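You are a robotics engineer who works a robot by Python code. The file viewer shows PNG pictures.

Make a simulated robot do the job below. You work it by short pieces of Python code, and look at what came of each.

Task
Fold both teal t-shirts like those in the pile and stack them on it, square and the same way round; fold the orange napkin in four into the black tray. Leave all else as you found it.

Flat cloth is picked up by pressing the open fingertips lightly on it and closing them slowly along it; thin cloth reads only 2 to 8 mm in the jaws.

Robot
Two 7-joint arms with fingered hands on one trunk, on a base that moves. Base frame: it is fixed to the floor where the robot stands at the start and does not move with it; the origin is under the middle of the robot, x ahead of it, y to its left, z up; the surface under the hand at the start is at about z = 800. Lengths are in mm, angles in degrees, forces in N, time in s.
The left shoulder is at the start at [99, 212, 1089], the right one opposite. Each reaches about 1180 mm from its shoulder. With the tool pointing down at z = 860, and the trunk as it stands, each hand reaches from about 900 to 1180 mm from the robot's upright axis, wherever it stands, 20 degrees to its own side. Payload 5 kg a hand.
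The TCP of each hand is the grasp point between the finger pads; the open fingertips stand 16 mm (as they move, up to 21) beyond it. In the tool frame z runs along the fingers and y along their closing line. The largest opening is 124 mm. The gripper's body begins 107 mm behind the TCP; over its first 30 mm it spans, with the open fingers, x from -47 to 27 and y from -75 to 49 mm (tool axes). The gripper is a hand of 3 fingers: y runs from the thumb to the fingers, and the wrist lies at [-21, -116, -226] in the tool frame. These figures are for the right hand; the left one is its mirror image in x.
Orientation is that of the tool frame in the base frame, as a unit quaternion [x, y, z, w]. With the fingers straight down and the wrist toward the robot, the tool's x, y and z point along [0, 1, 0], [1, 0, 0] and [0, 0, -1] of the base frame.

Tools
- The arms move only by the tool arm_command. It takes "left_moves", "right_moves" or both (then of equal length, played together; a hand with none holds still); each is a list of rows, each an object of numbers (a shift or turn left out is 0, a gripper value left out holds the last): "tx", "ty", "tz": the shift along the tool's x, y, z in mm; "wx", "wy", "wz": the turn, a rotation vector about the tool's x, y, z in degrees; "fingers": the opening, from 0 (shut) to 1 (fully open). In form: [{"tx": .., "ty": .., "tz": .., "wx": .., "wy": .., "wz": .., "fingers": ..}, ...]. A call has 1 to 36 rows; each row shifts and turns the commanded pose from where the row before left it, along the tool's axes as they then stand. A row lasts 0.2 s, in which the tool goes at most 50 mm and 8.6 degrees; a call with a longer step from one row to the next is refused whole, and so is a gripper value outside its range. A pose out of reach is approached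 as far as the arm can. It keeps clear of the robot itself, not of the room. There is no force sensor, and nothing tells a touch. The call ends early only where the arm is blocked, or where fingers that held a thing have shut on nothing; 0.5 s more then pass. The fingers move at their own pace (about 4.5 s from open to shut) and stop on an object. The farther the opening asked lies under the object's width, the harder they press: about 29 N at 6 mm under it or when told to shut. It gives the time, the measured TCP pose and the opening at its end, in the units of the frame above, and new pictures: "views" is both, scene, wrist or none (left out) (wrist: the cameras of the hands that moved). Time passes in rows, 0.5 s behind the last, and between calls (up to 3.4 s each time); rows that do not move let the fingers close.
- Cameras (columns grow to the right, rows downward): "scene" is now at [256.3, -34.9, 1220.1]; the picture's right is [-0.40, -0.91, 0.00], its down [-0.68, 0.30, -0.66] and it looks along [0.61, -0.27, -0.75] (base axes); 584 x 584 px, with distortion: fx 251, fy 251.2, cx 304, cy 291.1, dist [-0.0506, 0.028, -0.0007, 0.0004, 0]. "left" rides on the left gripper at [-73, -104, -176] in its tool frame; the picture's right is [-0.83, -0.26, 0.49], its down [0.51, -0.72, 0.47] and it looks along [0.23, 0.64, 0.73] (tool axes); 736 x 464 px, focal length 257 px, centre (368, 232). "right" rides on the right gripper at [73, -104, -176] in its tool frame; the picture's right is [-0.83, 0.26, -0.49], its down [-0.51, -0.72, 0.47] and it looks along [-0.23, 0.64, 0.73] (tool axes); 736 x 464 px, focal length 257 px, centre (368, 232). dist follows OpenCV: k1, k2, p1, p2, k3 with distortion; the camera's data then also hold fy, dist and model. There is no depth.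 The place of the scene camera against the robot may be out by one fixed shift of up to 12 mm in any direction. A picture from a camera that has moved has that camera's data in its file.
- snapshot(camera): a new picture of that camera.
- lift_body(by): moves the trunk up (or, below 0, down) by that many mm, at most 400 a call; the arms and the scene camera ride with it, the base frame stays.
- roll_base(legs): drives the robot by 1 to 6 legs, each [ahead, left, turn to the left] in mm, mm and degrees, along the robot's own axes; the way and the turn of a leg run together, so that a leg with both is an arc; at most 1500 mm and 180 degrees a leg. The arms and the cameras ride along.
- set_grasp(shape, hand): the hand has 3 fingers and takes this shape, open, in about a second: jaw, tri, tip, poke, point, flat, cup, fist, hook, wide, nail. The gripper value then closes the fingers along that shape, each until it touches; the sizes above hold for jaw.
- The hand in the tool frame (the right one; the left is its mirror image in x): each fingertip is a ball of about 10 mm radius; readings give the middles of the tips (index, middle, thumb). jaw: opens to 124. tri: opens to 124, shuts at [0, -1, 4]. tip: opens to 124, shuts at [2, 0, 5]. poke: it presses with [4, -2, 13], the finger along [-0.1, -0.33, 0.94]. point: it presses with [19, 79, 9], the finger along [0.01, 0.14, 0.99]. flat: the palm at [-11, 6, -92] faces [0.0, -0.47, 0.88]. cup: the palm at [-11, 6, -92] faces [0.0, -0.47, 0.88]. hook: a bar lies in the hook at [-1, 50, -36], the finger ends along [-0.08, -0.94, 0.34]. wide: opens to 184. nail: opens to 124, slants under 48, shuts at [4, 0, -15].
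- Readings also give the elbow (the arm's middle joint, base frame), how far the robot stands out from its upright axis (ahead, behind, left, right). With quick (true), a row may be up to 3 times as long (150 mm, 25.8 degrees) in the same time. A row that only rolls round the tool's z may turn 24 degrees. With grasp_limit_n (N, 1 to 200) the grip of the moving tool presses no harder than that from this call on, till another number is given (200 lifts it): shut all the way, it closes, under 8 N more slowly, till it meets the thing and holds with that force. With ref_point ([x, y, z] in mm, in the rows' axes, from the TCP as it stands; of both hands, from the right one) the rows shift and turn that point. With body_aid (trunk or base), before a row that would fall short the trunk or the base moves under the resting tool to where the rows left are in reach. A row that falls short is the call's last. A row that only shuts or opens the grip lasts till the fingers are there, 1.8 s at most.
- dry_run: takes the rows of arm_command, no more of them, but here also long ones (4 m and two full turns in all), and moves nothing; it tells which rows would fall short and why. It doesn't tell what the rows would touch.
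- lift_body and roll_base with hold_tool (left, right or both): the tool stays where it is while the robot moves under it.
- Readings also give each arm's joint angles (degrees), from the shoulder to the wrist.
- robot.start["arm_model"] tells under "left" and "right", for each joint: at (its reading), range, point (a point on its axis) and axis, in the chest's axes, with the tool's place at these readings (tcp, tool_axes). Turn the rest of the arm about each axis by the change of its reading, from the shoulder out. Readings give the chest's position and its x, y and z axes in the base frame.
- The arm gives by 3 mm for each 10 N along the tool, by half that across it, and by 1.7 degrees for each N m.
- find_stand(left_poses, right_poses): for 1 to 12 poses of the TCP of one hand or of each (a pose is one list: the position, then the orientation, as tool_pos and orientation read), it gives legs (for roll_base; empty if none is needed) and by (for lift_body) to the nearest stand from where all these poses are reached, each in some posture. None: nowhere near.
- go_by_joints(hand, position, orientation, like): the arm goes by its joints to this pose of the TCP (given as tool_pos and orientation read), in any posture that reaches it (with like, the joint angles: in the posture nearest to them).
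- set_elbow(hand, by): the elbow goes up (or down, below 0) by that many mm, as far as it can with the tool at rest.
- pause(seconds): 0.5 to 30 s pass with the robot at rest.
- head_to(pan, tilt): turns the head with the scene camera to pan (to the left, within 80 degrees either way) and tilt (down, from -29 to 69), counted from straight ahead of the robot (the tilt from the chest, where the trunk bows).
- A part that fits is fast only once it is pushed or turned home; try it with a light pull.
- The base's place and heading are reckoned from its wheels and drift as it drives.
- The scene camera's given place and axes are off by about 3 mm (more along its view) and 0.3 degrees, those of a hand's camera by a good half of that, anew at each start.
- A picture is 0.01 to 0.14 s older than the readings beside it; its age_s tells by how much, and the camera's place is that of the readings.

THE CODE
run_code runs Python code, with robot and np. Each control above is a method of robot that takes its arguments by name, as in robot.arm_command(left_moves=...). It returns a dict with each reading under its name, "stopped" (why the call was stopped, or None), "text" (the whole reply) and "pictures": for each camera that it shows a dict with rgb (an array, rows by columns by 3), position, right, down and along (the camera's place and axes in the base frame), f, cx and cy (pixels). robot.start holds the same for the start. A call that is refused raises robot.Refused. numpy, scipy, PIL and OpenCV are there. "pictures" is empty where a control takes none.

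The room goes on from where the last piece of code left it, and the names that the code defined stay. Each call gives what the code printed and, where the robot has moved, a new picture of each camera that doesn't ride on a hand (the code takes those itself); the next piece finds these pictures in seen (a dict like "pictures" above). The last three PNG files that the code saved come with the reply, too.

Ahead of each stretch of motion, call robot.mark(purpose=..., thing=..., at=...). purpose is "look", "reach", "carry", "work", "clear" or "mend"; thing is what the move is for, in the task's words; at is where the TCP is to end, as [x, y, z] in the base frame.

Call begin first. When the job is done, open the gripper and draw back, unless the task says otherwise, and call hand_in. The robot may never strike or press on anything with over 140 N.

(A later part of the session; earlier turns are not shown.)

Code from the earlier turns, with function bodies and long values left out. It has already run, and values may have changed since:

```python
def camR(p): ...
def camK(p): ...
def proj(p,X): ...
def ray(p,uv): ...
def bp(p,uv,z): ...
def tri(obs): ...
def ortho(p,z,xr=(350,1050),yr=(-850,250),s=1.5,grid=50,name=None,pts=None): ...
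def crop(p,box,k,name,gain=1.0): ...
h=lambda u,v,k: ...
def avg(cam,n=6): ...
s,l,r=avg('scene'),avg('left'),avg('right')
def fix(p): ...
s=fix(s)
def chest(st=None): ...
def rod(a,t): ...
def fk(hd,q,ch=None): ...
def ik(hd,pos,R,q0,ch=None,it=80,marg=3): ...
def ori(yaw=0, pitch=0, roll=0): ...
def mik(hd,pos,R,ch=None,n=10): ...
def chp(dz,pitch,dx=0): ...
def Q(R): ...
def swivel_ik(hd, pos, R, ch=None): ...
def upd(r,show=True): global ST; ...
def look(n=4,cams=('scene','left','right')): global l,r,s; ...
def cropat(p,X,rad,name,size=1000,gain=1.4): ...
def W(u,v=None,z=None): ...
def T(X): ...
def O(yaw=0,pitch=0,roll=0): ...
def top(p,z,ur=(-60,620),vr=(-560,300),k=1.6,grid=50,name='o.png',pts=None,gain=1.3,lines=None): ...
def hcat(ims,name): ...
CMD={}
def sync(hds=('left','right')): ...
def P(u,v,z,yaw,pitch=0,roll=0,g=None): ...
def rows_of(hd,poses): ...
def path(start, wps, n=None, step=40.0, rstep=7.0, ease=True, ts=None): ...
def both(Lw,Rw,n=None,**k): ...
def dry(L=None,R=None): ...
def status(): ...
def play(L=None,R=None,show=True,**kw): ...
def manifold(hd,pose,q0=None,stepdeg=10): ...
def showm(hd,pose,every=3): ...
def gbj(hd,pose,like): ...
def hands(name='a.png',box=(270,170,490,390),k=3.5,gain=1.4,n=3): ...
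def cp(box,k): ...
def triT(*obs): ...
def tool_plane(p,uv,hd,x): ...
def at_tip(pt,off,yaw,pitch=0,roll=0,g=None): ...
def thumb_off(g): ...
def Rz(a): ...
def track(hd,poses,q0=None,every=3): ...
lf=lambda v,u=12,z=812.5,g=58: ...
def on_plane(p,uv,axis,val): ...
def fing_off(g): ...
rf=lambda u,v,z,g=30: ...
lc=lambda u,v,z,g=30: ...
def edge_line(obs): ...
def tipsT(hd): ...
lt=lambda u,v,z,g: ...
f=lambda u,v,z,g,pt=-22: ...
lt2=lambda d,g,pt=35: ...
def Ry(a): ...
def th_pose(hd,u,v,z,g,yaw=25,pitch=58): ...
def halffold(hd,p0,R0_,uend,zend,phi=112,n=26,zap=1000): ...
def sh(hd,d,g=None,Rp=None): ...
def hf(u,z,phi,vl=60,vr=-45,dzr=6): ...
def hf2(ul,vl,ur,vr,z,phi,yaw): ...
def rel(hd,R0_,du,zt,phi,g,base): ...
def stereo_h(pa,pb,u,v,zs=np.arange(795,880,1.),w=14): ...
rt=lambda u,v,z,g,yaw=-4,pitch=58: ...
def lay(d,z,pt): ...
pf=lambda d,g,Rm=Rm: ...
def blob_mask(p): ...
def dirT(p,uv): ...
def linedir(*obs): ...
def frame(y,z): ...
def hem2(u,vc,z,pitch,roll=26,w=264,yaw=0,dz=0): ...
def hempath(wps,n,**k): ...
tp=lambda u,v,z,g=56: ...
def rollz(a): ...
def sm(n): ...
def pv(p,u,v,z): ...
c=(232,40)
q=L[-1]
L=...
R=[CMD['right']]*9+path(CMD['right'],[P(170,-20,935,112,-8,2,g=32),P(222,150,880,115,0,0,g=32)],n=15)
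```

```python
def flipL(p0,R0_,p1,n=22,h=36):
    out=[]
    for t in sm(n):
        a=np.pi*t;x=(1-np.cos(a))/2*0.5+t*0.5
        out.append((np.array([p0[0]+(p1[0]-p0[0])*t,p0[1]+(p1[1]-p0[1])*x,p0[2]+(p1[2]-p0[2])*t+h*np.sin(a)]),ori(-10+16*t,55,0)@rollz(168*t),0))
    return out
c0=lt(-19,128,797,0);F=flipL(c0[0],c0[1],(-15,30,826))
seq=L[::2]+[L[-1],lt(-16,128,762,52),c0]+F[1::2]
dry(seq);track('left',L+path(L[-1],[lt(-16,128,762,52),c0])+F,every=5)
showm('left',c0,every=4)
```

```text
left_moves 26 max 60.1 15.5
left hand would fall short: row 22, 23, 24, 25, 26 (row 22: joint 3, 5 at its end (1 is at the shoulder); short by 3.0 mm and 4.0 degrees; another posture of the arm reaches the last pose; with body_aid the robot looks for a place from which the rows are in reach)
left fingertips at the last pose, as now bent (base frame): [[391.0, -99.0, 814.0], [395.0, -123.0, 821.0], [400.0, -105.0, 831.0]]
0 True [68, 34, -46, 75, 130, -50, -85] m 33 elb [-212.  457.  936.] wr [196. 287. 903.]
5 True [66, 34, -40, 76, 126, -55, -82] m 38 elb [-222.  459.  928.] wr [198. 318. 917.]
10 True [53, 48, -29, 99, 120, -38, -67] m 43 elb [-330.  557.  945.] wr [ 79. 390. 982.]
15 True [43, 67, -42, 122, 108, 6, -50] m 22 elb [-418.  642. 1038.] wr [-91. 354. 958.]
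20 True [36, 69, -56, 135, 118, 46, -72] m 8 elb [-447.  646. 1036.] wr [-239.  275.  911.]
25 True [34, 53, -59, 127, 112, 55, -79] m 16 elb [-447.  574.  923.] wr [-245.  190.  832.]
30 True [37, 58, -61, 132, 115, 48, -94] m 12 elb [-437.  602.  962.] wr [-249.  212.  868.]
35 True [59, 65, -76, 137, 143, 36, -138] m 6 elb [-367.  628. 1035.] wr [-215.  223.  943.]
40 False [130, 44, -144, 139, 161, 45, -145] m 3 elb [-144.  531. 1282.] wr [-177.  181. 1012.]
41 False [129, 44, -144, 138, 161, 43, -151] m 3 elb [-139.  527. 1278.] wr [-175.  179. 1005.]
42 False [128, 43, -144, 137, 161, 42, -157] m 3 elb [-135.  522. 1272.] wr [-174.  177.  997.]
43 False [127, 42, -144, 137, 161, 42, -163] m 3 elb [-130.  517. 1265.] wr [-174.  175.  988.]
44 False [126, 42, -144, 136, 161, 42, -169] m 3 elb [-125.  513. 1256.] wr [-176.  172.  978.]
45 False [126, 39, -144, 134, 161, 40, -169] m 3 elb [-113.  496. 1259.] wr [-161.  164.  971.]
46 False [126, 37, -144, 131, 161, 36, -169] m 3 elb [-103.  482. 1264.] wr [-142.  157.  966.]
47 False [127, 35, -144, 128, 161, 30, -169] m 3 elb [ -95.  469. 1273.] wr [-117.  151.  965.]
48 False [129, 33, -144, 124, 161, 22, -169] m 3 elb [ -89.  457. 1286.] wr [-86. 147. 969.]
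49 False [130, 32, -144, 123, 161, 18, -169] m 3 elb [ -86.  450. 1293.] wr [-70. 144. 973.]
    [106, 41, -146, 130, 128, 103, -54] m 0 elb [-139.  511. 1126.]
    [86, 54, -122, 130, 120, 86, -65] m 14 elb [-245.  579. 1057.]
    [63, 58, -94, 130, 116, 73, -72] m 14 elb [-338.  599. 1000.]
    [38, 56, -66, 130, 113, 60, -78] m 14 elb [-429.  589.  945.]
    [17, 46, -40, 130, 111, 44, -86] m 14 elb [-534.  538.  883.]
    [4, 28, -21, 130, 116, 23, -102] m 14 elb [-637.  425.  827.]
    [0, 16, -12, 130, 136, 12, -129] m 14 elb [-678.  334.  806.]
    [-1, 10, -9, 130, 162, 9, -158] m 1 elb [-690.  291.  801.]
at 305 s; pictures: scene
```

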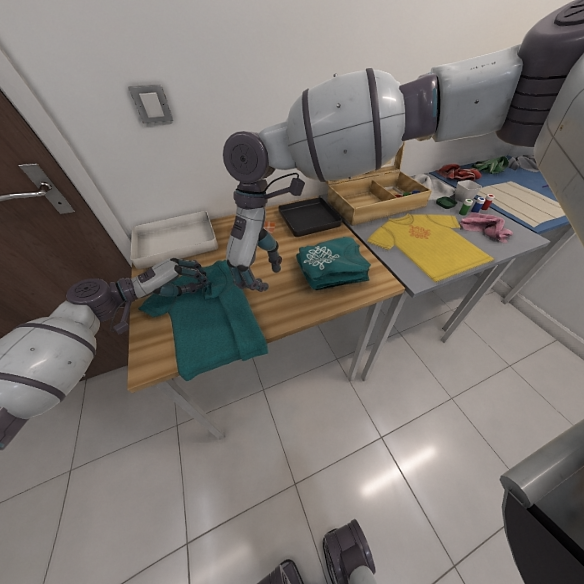

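```python
L0=L[:4];q=L0[-1]
L=L0+path(q,[(q[0]+np.array([0,36,12]),q[1],26),P(190,160,895,-58,22,0,g=40),P(90,190,905,-22,18,-5,g=48),P(-20,185,875,-10,40,-10,g=52),lt(-62,138,795,52)],n=25)
seq=L[::2]+[L[-1],lt(-16,128,762,52),c0]+F[1::2]
dry(seq);track('left',L+path(L[-1],[lt(-16,128,762,52),c0])+F,every=5)
R=[CMD['right']]*12+path(CMD['right'],[P(170,-20,935,112,-8,2,g=32),P(222,150,880,115,0,0,g=32)],n=len(L)-12)
dry(L,R);print([int(np.linalg.norm(a[0]-b[0])) for a,b in zip(L,R)])
```

```text
left_moves 29 max 57.5 15.5
every row is in reach
left fingertips at the last pose, as now bent (base frame): [[392.0, -99.0, 814.0], [396.0, -123.0, 821.0], [400.0, -104.0, 831.0]]
0 True [68, 34, -46, 75, 130, -50, -85] m 33 elb [-212.  457.  936.] wr [196. 287. 903.]
5 True [66, 34, -39, 76, 126, -55, -82] m 37 elb [-223.  461.  930.] wr [198. 321. 921.]
10 True [71, 51, -49, 97, 102, -41, -43] m 47 elb [-257.  565. 1016.] wr [ 124.  341. 1040.]
15 True [70, 61, -52, 115, 63, -36, 10] m 28 elb [-312.  618. 1059.] wr [  20.  324. 1072.]
20 True [49, 67, -41, 134, 21, -43, 55] m 10 elb [-395.  641. 1046.] wr [-117.  296. 1054.]
25 True [9, 53, -24, 140, -40, -37, 81] m 4 elb [-560.  587.  941.] wr [-262.  259.  931.]
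30 True [9, 33, -27, 127, -68, -29, 86] m 16 elb [-597.  460.  835.] wr [-245.  190.  831.]
35 True [13, 44, -31, 132, -60, -29, 70] m 12 elb [-557.  531.  880.] wr [-249.  212.  868.]
40 True [43, 61, -57, 137, -28, -31, 29] m 6 elb [-412.  617.  991.] wr [-215.  223.  943.]
45 True [79, 59, -84, 139, 13, -44, -20] m 4 elb [-283.  605. 1063.] wr [-175.  178. 1017.]
50 True [96, 46, -95, 136, 37, -67, -51] m 8 elb [-166.  530. 1097.] wr [-144.   89. 1055.]
54 True [102, 35, -101, 131, 47, -81, -65] m 13 elb [-104.  459. 1116.] wr [-132.   21. 1052.]
left_moves 29 max 26.5 4.8
right_moves 29 max 22.8 1.8
every row is in reach
left fingertips at the last pose, as now bent (base frame): [[382.0, -10.0, 835.0], [386.0, 15.0, 834.0], [372.0, 2.0, 823.0]]
right fingertips at the last pose, as now bent (base frame): [[622.0, 17.0, 875.0], [646.0, 25.0, 875.0], [649.0, -28.0, 876.0]]
[270, 274, 270, 267, 274, 287, 296, 303, 308, 312, 315, 317, 311, 296, 280, 265, 252, 241, 232, 226, 225, 232, 242, 253, 258, 262, 266, 270, 272]
at 305 s; pictures: scene
```

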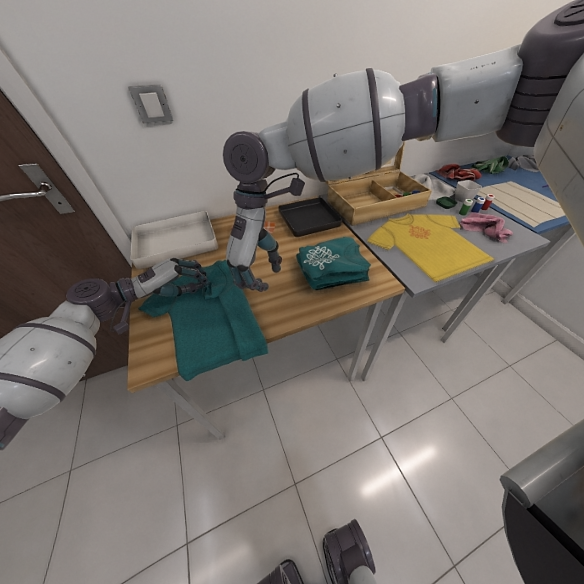

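```python
robot.mark(purpose='reach',thing='left hem corner and left cuff of the second teal t-shirt',at=W(c0[0]).round().tolist())
play(L,R)
look(4)
top(s,806,ur=(-80,400),vr=(-200,260),k=2.2,name='a.png',gain=1.5)
crop(l,(230,130,630,460),2.7,'b.png',1.5)
top(r,805,ur=(100,380),vr=(-20,280),k=3.4,name='c.png',gain=1.8)
```

```text
t 310.8
  left [-44.2 135.5 829.3] err [0.5 0.5 1.4] [ 0.1  0.1 -0.3] gap 51.1 tips [[-9.6, 33.9, 5.1], [15.9, 34.9, 5.3], [-0.2, -37.2, 3.8]] q [27.0, 56.0, -56.0, 134.0, -69.0, -56.0, 99.0] elb [-479.  593.  943.]
  right [220.3 150.3 880.3] err [-1.7  0.3  0.3] [0.  0.  0.2] gap 30.7 tips [[9.4, 26.2, 4.9], [-15.6, 24.1, 5.3], [-0.2, -25.7, 4.0]] q [113.0, 9.0, -99.0, 58.0, 128.0, -67.0, -77.0] elb [ -21. -251. 1187.]
at 311 s; pictures: scene, a.png, b.png, c.png
```

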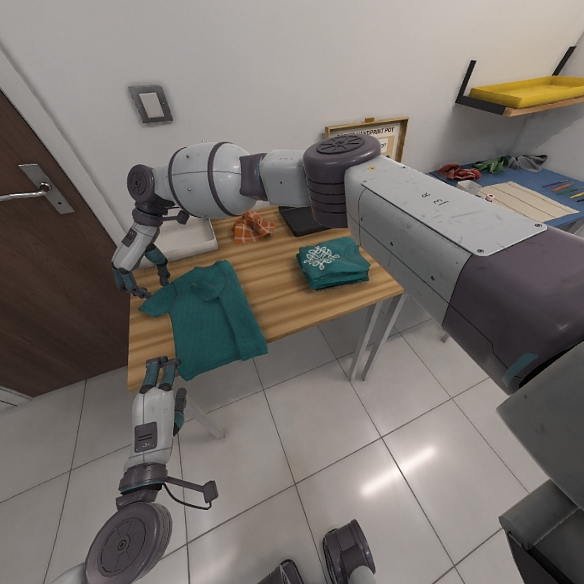

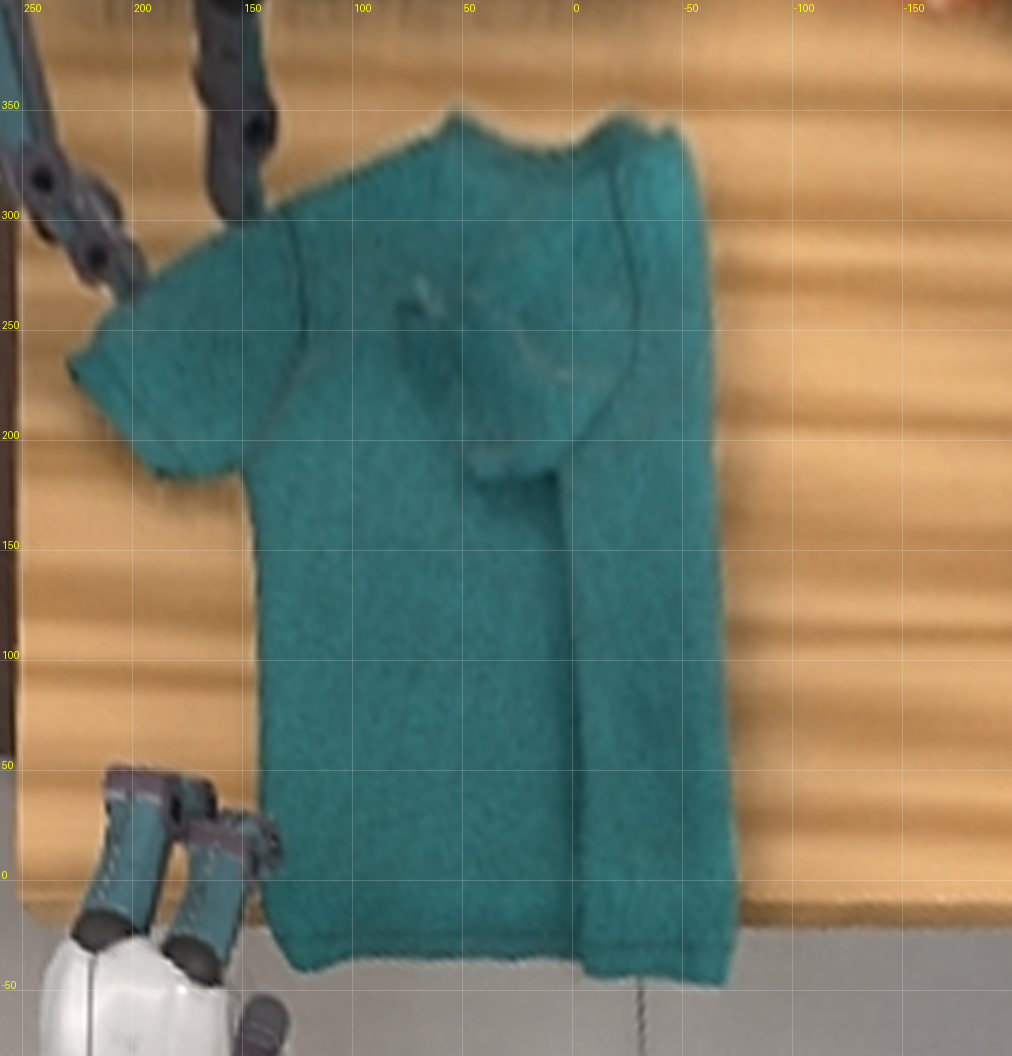

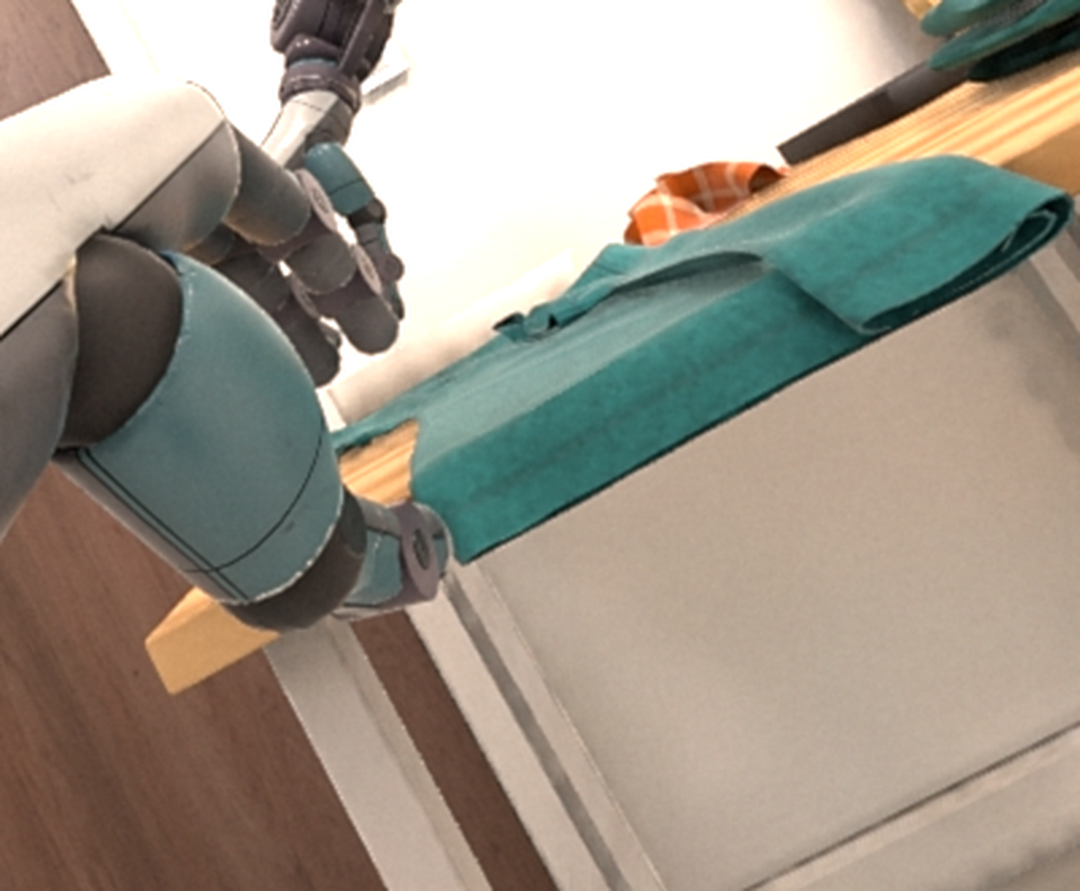

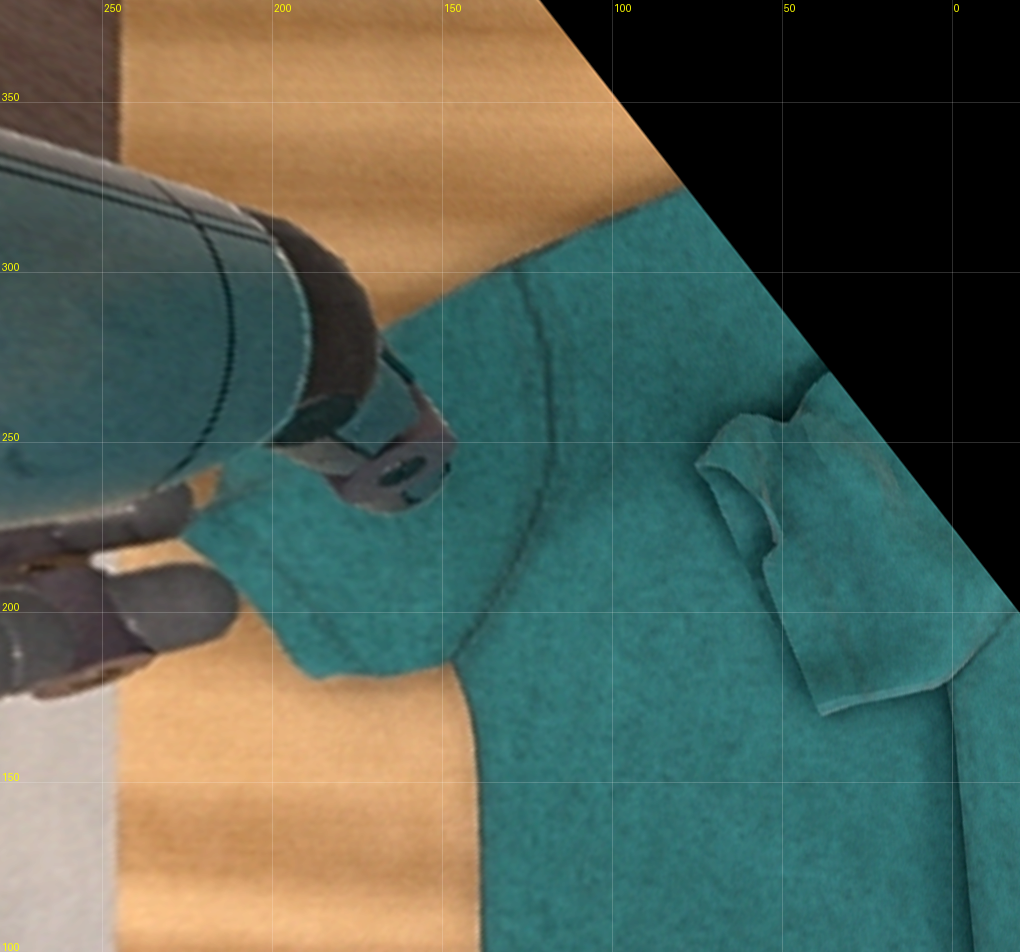

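```python
cl=cp((230,130),2.7)
print(triT(pv(s,-41,121,806),(l,cl(465,562))))
print(triT(pv(s,-43,-5,806),(l,cl(866,333))))
print(triT(pv(s,-47,-68,806),(l,cl(1070,200))))
print('edge',on_plane(l,cl(412,490),0,-5), on_plane(l,cl(146,642),0,-5),on_plane(l,cl(172,693),0,-5))
for u,v in [(185,146),(215,200),(260,120),(230,50)]: print(u,v,stereo_h(s,r,u,v,w=12))
```

```text
(array([-22.4, 132.3, 773. ]), [1.0, 2.5])
(array([-30. ,  -6.2, 779. ]), [1.2, 4.4])
(array([-38.3, -71.1, 786.3]), [1.0, 4.8])
edge [ -5.  140.9 798.7] [ -5.  254.4 797.9] [ -5.  254.3 777.6]
185 146 (np.float64(795.0), np.float32(0.75))
215 200 (np.float64(853.0), np.float32(0.21))
260 120 (np.float64(856.0), np.float32(0.19))
230 50 (np.float64(825.0), np.float32(0.3))
at 311 s; pictures: none, as the robot has not moved
```

```python
v0=124
L=path(CMD['left'],[lt(-48,128,764,56),lt(-30,v0,757,56),lt(-11,v0,760,56)],n=7)+[lt(-13,v0,768,56),lt(-16.5,v0,776,54),lt(-17,v0,786,48),lt(-18,v0,795,40)]+[lt(-19,v0,797,g) for g in (30,20,10,4,0,0)]
c=np.array([220.5,185.]);yw=127;yv=ori(yw)[:2,1]
R=path(CMD['right'],[P(*c,845,yw-2,g=32),P(*c,827,yw,g=32)],n=7)+[P(*c,820,yw,g=32),P(*c,816,yw,g=32)]
R+=[P(*(c-yv*(32-g)/2*0.9),816,yw,g=g) for g in (27,22,17,12,7,3,0,0)]
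dry(L,R)
play(L[:9],R[:9],grasp_limit_n=21)
look(3,('left','right'));crop(l,(230,130,630,460),2.7,'b.png',1.5);crop(r,(206,180,506,420),3.5,'c.png',1.9)
```

```text
left_moves 17 max 13.4 0.0
right_moves 17 max 12.7 2.3
every row is in reach
left fingertips at the last pose, as now bent (base frame): [[423.0, -27.0, 835.0], [429.0, -3.0, 835.0], [384.0, -8.0, 777.0]]
right fingertips at the last pose, as now bent (base frame): [[627.0, 36.0, 811.0], [649.0, 49.0, 811.0], [663.0, -3.0, 812.0]]
t 313.2
  left [  1.1 120.7 811.3] err [-0.3 -0.1  1.6] [-0.   0.1 -0.3] gap 54.6 tips [[-8.9, 35.4, 5.2], [15.6, 35.7, 5.1], [-0.6, -39.2, 3.7]] q [32.0, 52.0, -56.0, 129.0, -66.0, -53.0, 98.0] elb [-454.  568.  916.]
  right [218.2 185.4 819.7] err [-2.3  0.4  3.7] [-0.1 -0.1  0.2] gap 32.0 tips [[9.4, 26.2, 4.9], [-15.6, 24.1, 5.3], [0.1, -26.2, 3.3]] q [108.0, -1.0, -98.0, 42.0, 127.0, -76.0, -92.0] elb [ -28. -169. 1144.]
at 313 s; pictures: scene, b.png, c.png
```

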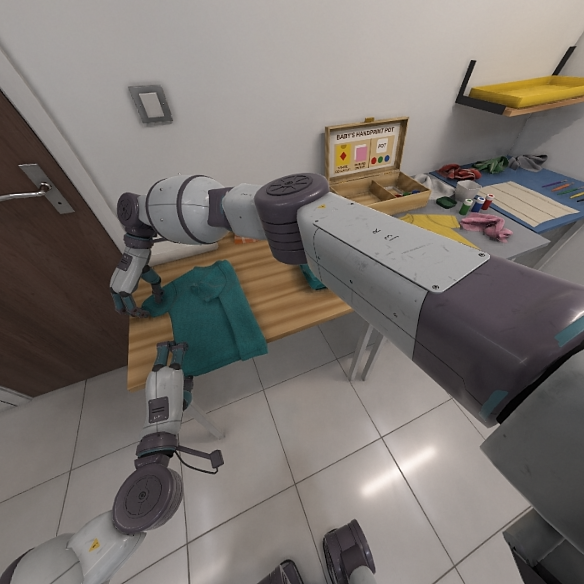

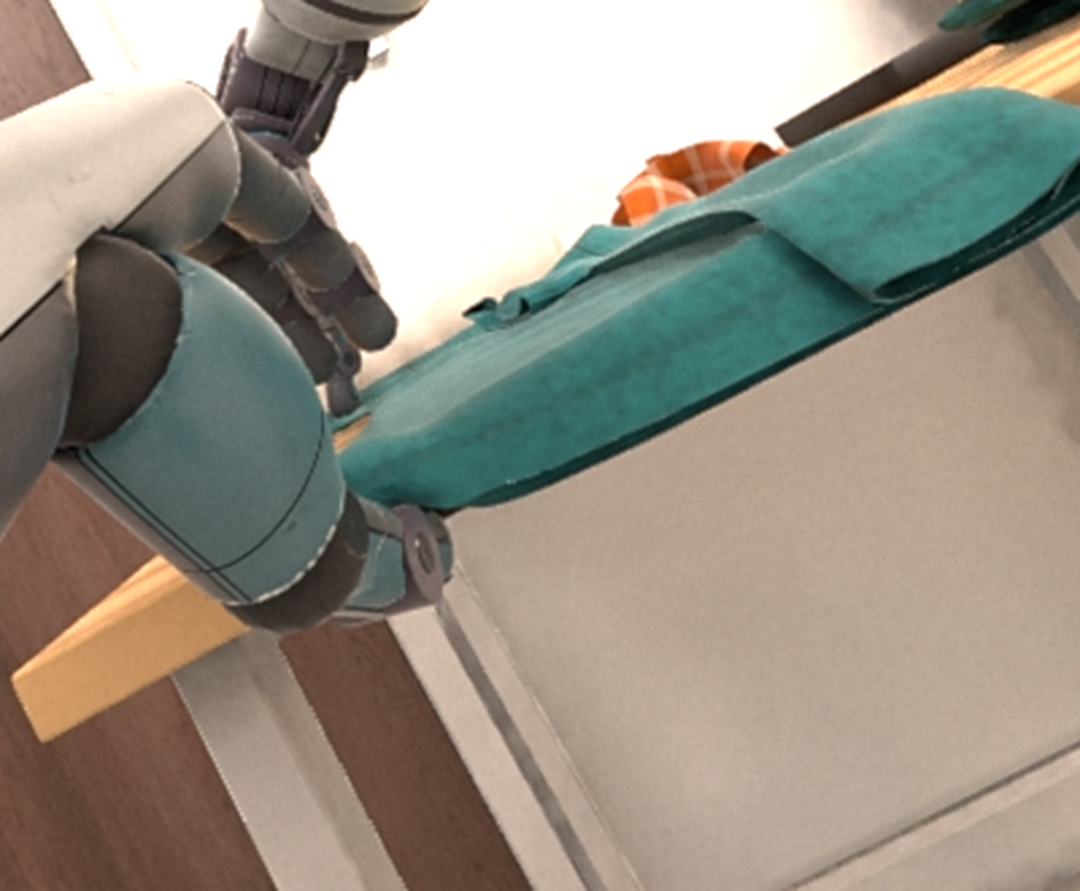

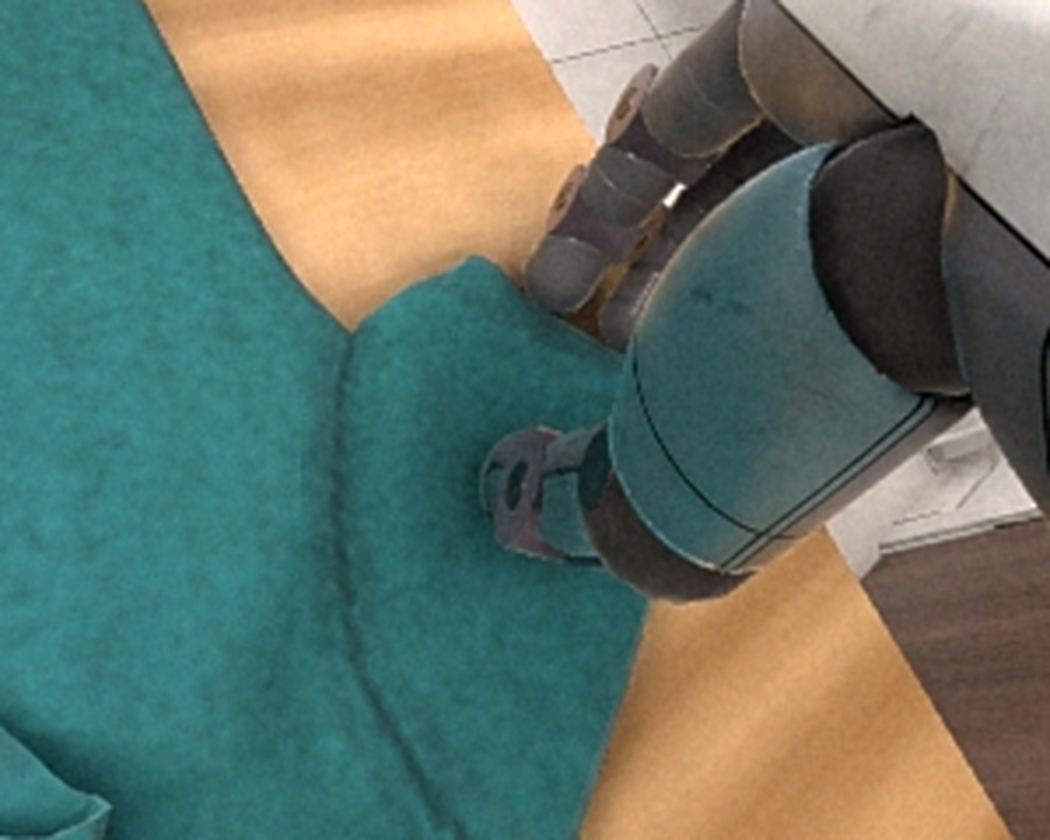

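```python
R2=[(p+np.array([0,0,0.7]),Rm,g) for p,Rm,g in R[9:]]
play(L[9:]+[L[-1]],R2+[R2[-1]],grasp_limit_n=21)
look(3);crop(l,(230,130,630,460),2.7,'b.png',1.5);crop(r,(206,180,506,420),3.5,'c.png',1.9)
top(s,806,ur=(-80,400),vr=(-200,260),k=2.2,name='a.png',gain=1.5)
```

```text
t 315.5
  left [-16.4 123.7 810. ] err [-0.   0.2  1.4] [-0.1 -0.  -0.2] gap 12.9 tips [[-9.2, 2.0, 3.6], [16.0, 3.1, 5.1], [0.1, -35.7, 3.2]] q [30.0, 53.0, -56.0, 130.0, -68.0, -54.0, 98.0] elb [-466.  574.  920.]
  right [227.1 174.  818.2] err [-2.1  0.5  1.5] [0.3 0.2 0.2] gap 8.2 tips [[7.4, 11.6, 4.4], [-15.2, 9.8, 2.9], [1.4, -8.4, 1.1]] q [108.0, -1.0, -100.0, 40.0, 129.0, -76.0, -94.0] elb [ -27. -168. 1145.]
at 316 s; pictures: scene, b.png, c.png, a.png
```

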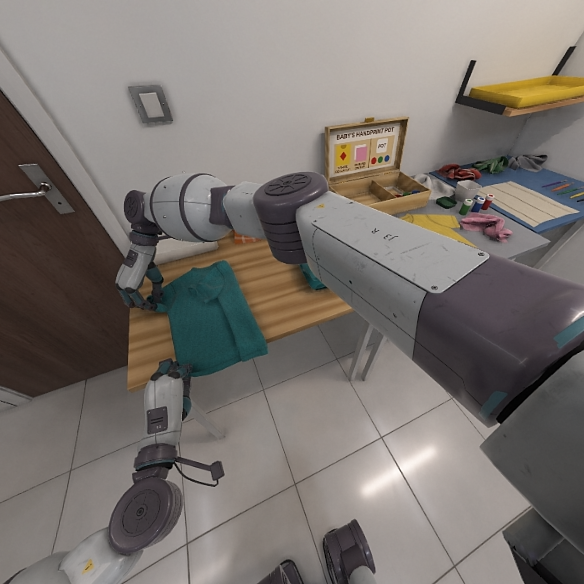

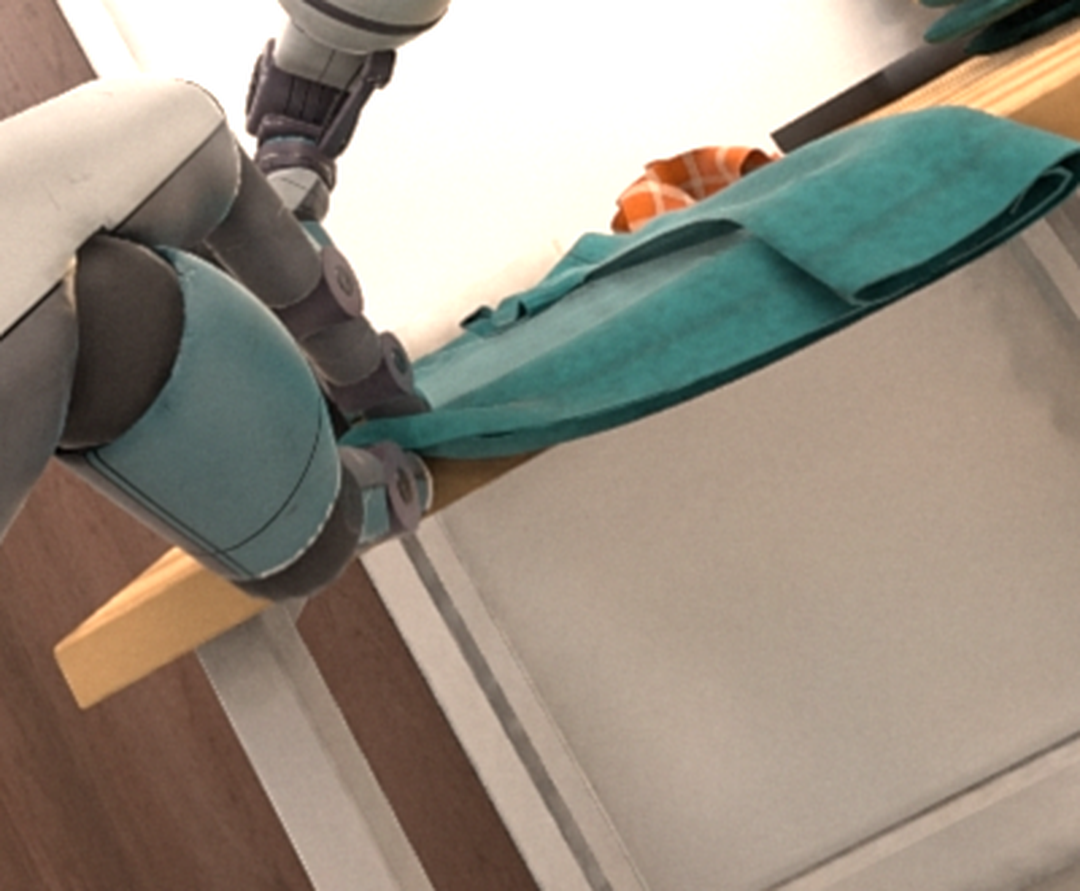

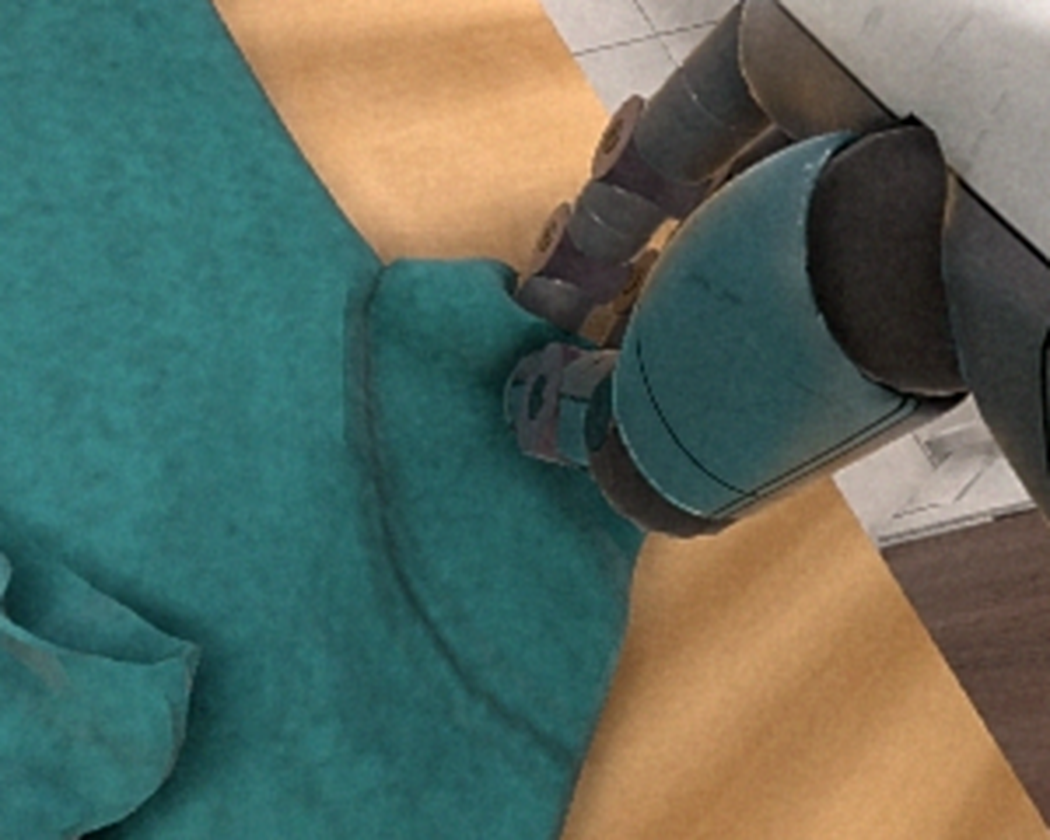

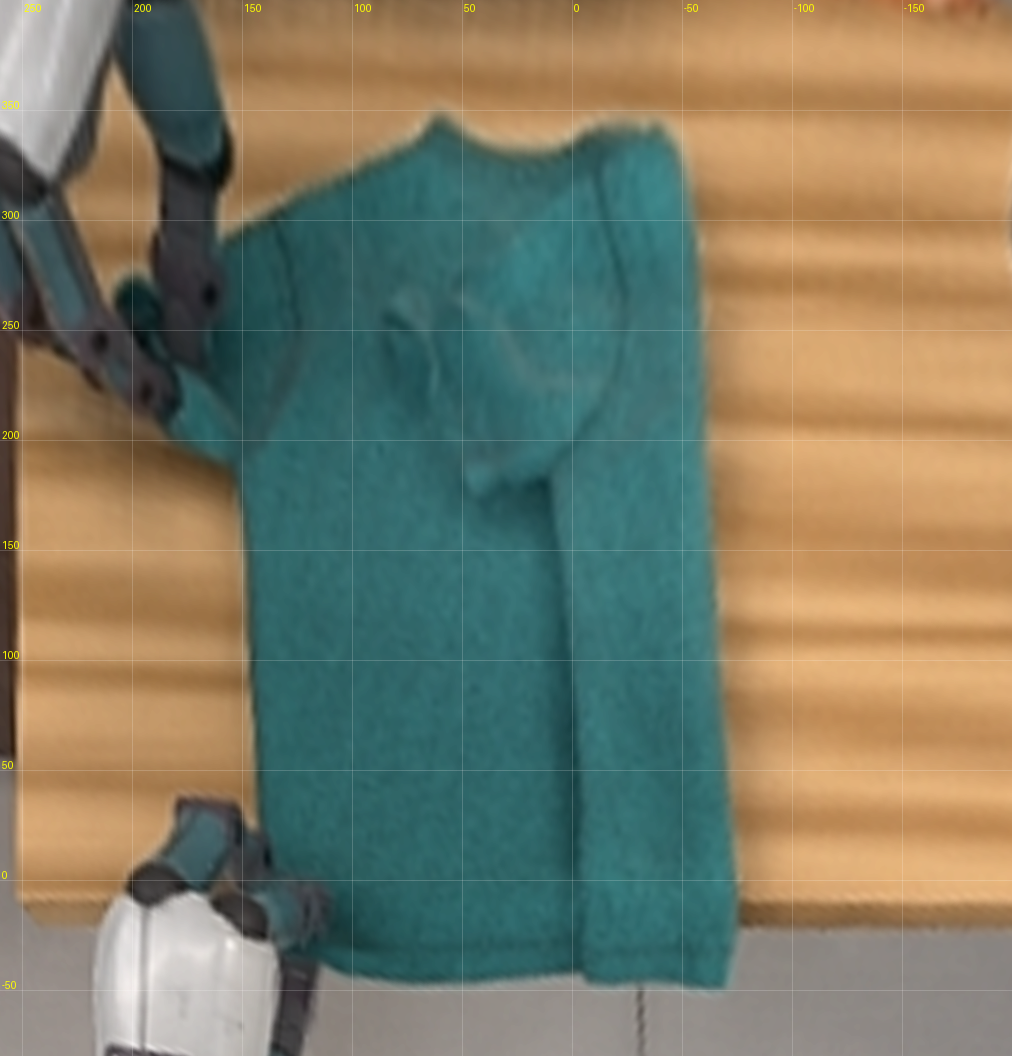

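```python
x=robot.snapshot(camera='left');print(x.keys());print(x['text'][:1500])
```

```text
dict_keys(['stopped', 'text', 'taken', 'pictures'])
taken
at 316 s; pictures: none, as the robot has not moved
```

```python
upd(robot.pause(seconds=0.5),False);status()
look(3,('left',));crop(l,(300,220,460,350),6.5,'b.png',1.7)
```

```text
left [-17.  123.6 811.9] err [-0.6  0.   3.3] [ 0.1 -0.1 -0.3] gap 0.3 tips [[-8.6, -0.1, 4.1], [16.1, -0.5, 2.8], [0.1, -18.4, 1.7]] q [30.0, 53.0, -56.0, 130.0, -68.0, -54.0, 98.0] elb [-467.  575.  921.]
  right [227.2 173.9 818.6] err [-1.9  0.4  1.9] [0.2 0.1 0.2] gap 6.0 tips [[8.4, 12.3, 4.3], [-15.8, 9.0, 3.2], [2.4, -6.6, 1.5]] q [108.0, -1.0, -100.0, 40.0, 129.0, -76.0, -94.0] elb [ -27. -168. 1145.]
at 317 s; pictures: scene, b.png
```

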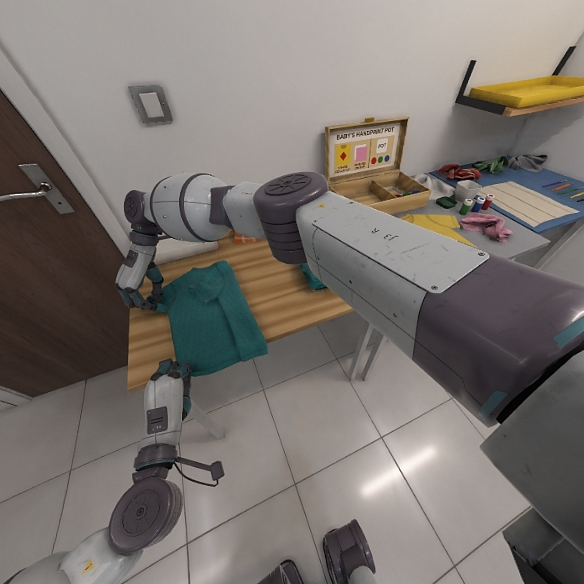

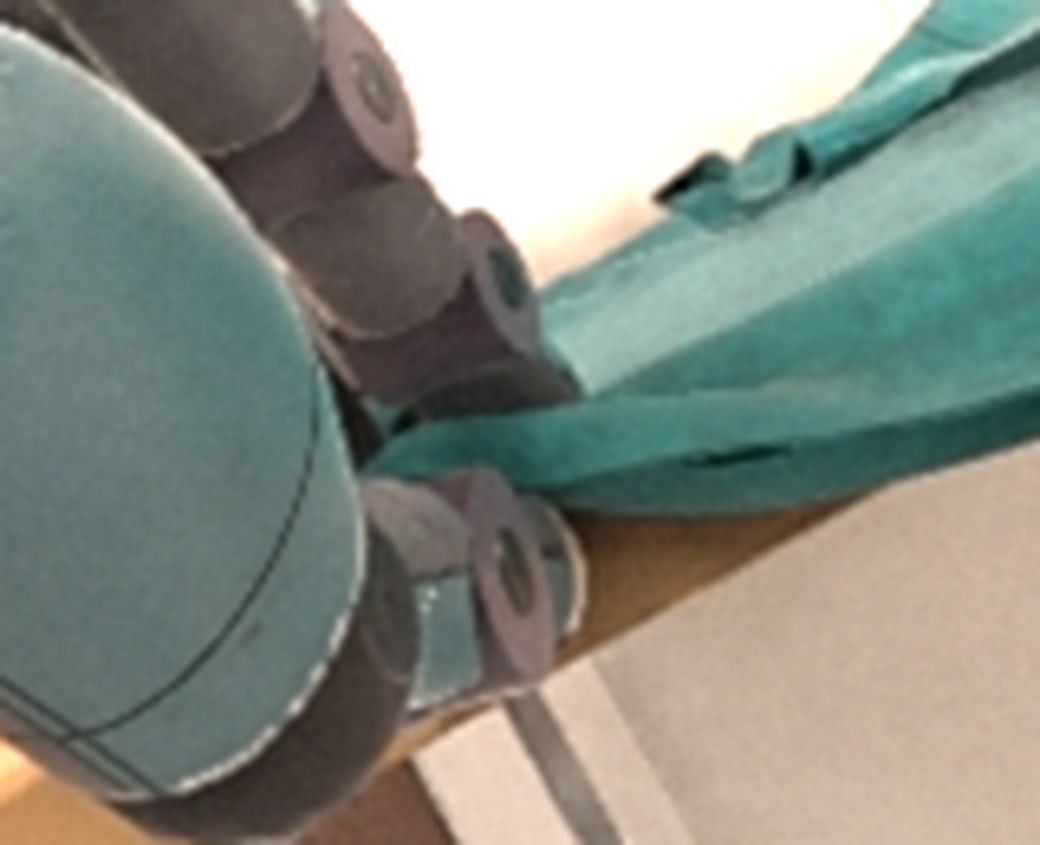

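```python
L=flipL(CMD['left'][0],None,(-16,44,825),h=34)
pr=CMD['right'][0].copy();R=[]
for t in sm(22):
    a=np.pi*t;x=(1-np.cos(a))/2*0.5+t*0.5
    R.append((np.array([pr[0]+(236-pr[0])*t,pr[1]+(42-pr[1])*x,pr[2]+(839-pr[2])*t+52*np.sin(a)]),ori(127-55*t,35*t**1.5,0),0))
dry(L,R)
robot.mark(purpose='work',thing='second teal t-shirt: fold the left side in',at=W([-16,44,825]).round().tolist())
play(L,R,grasp_limit_n=21)
look(4)
top(s,812,ur=(-80,400),vr=(-200,260),k=2.2,name='a.png',gain=1.5)
top(l,812,ur=(-80,400),vr=(-200,260),k=2.2,name='b.png',gain=1.4)
crop(r,(36,60,606,460),2,'c.png',1.8)
```

```text
left_moves 22 max 6.4 7.7
right_moves 22 max 9.8 3.6
every row is in reach
left fingertips at the last pose, as now bent (base frame): [[398.0, -83.0, 822.0], [401.0, -107.0, 828.0], [408.0, -88.0, 840.0]]
right fingertips at the last pose, as now bent (base frame): [[642.0, -98.0, 843.0], [664.0, -110.0, 842.0], [642.0, -117.0, 834.0]]
t 321.6
  left [-16.1  44.3 825.8] err [-0.1  0.3  0.8] [ 0.1 -0.2 -0.1] gap 0.1 tips [[-8.6, -0.1, 4.1], [14.6, -4.7, 2.1], [-1.4, -17.7, 1.9]] q [116.0, 33.0, -116.0, 132.0, 49.0, -71.0, -57.0] elb [ -80.  447. 1205.]
  right [235.1  42.6 839.1] err [-0.9  0.6  0.1] [-0.1  0.2  0. ] gap 5.8 tips [[8.4, 12.3, 4.3], [-15.8, 9.0, 3.2], [1.8, -7.0, 1.8]] q [90.0, 37.0, -82.0, 83.0, 139.0, -26.0, -76.0] elb [-133. -469. 1051.]
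at 322 s; pictures: scene, a.png, b.png, c.png
```

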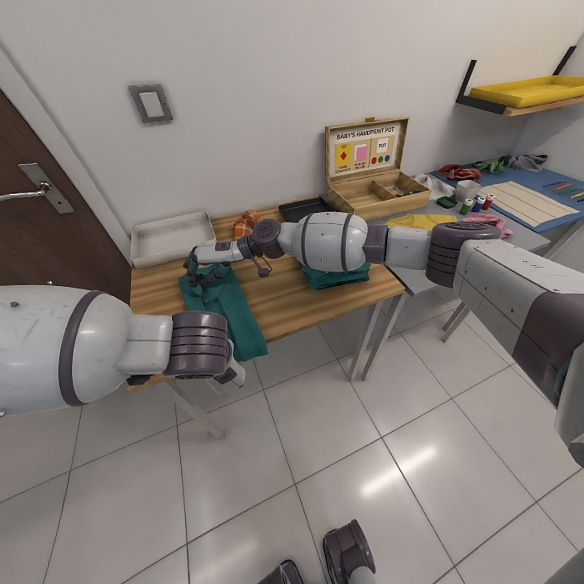

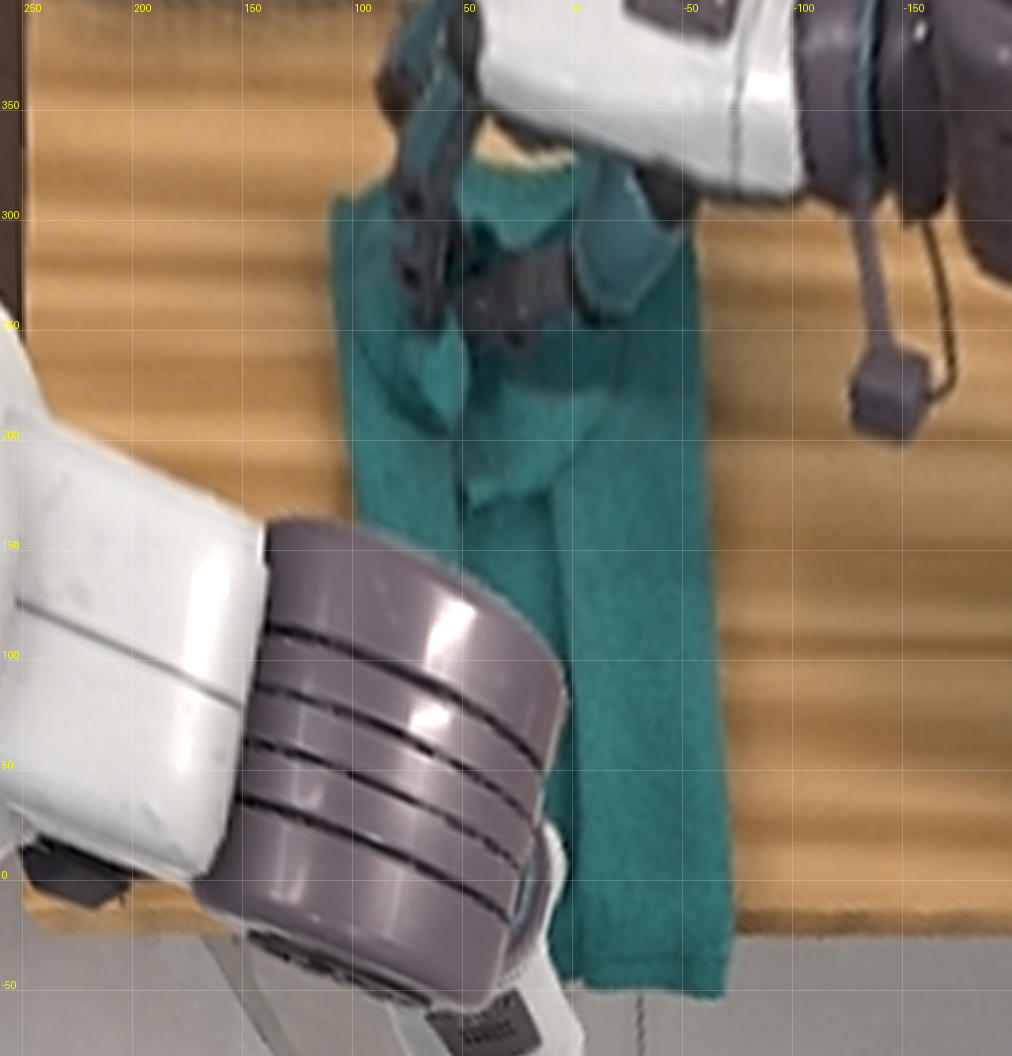

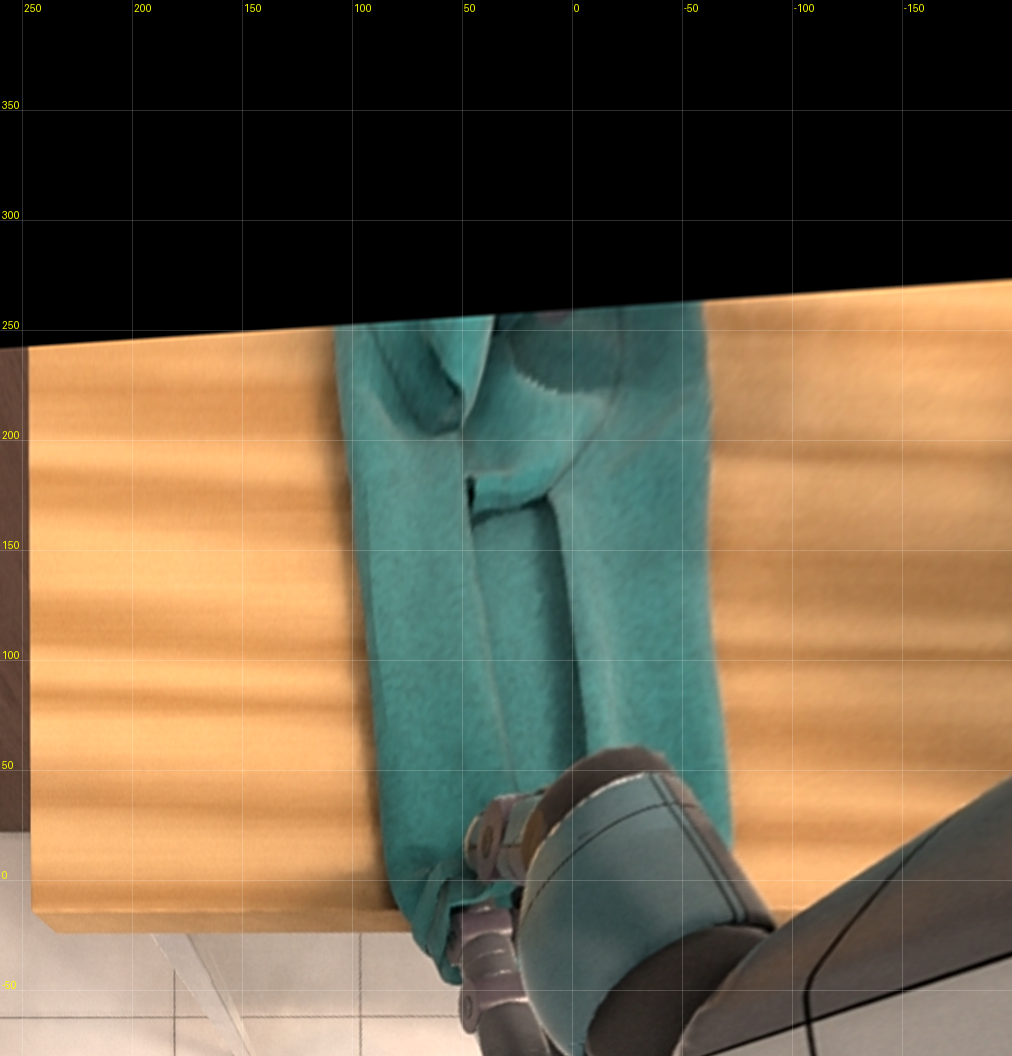

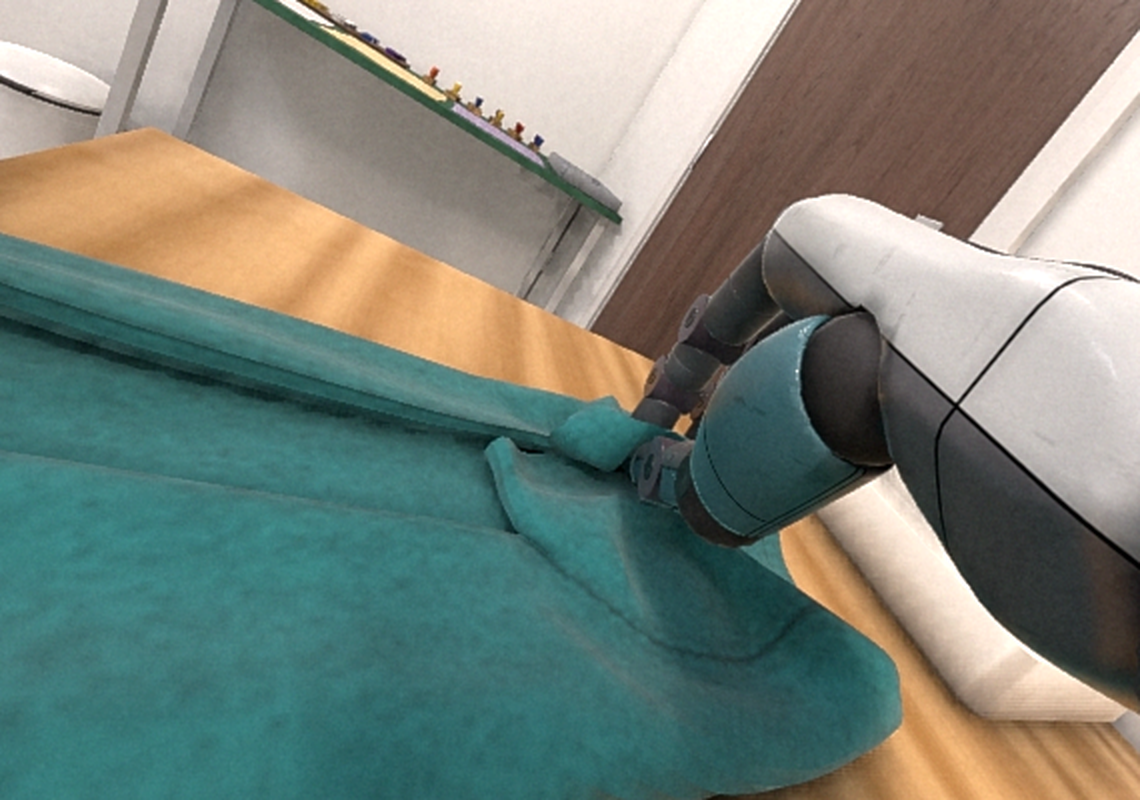

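```python
R=path(CMD['right'],[P(238,20,838,72,38,g=0)],n=4)
play(None,R,grasp_limit_n=21)
look(4)
top(s,812,ur=(-80,400),vr=(-200,260),k=2.2,name='a.png',gain=1.5)
crop(l,(290,190,490,350),5.5,'b.png',1.6)
crop(r,(236,200,436,360),5.5,'c.png',2.0)
```

```text
t 322.9
  left [-16.2  44.2 825.6] err [-0.2  0.2  0.6] [ 0.  -0.2 -0.1] gap 0.1 tips [[-8.6, -0.1, 4.1], [14.6, -4.7, 2.1], [-1.4, -17.7, 1.9]] q [116.0, 33.0, -116.0, 132.0, 49.0, -71.0, -57.0] elb [ -80.  447. 1205.]
  right [236.7  20.6 837.4] err [-1.3  0.6 -0.6] [-0.1  0.   0.1] gap 5.8 tips [[8.4, 12.3, 4.3], [-15.8, 9.0, 3.2], [1.8, -7.0, 1.8]] q [84.0, 37.0, -73.0, 82.0, 137.0, -30.0, -79.0] elb [-157. -475. 1019.]
at 323 s; pictures: scene, a.png, b.png, c.png
```

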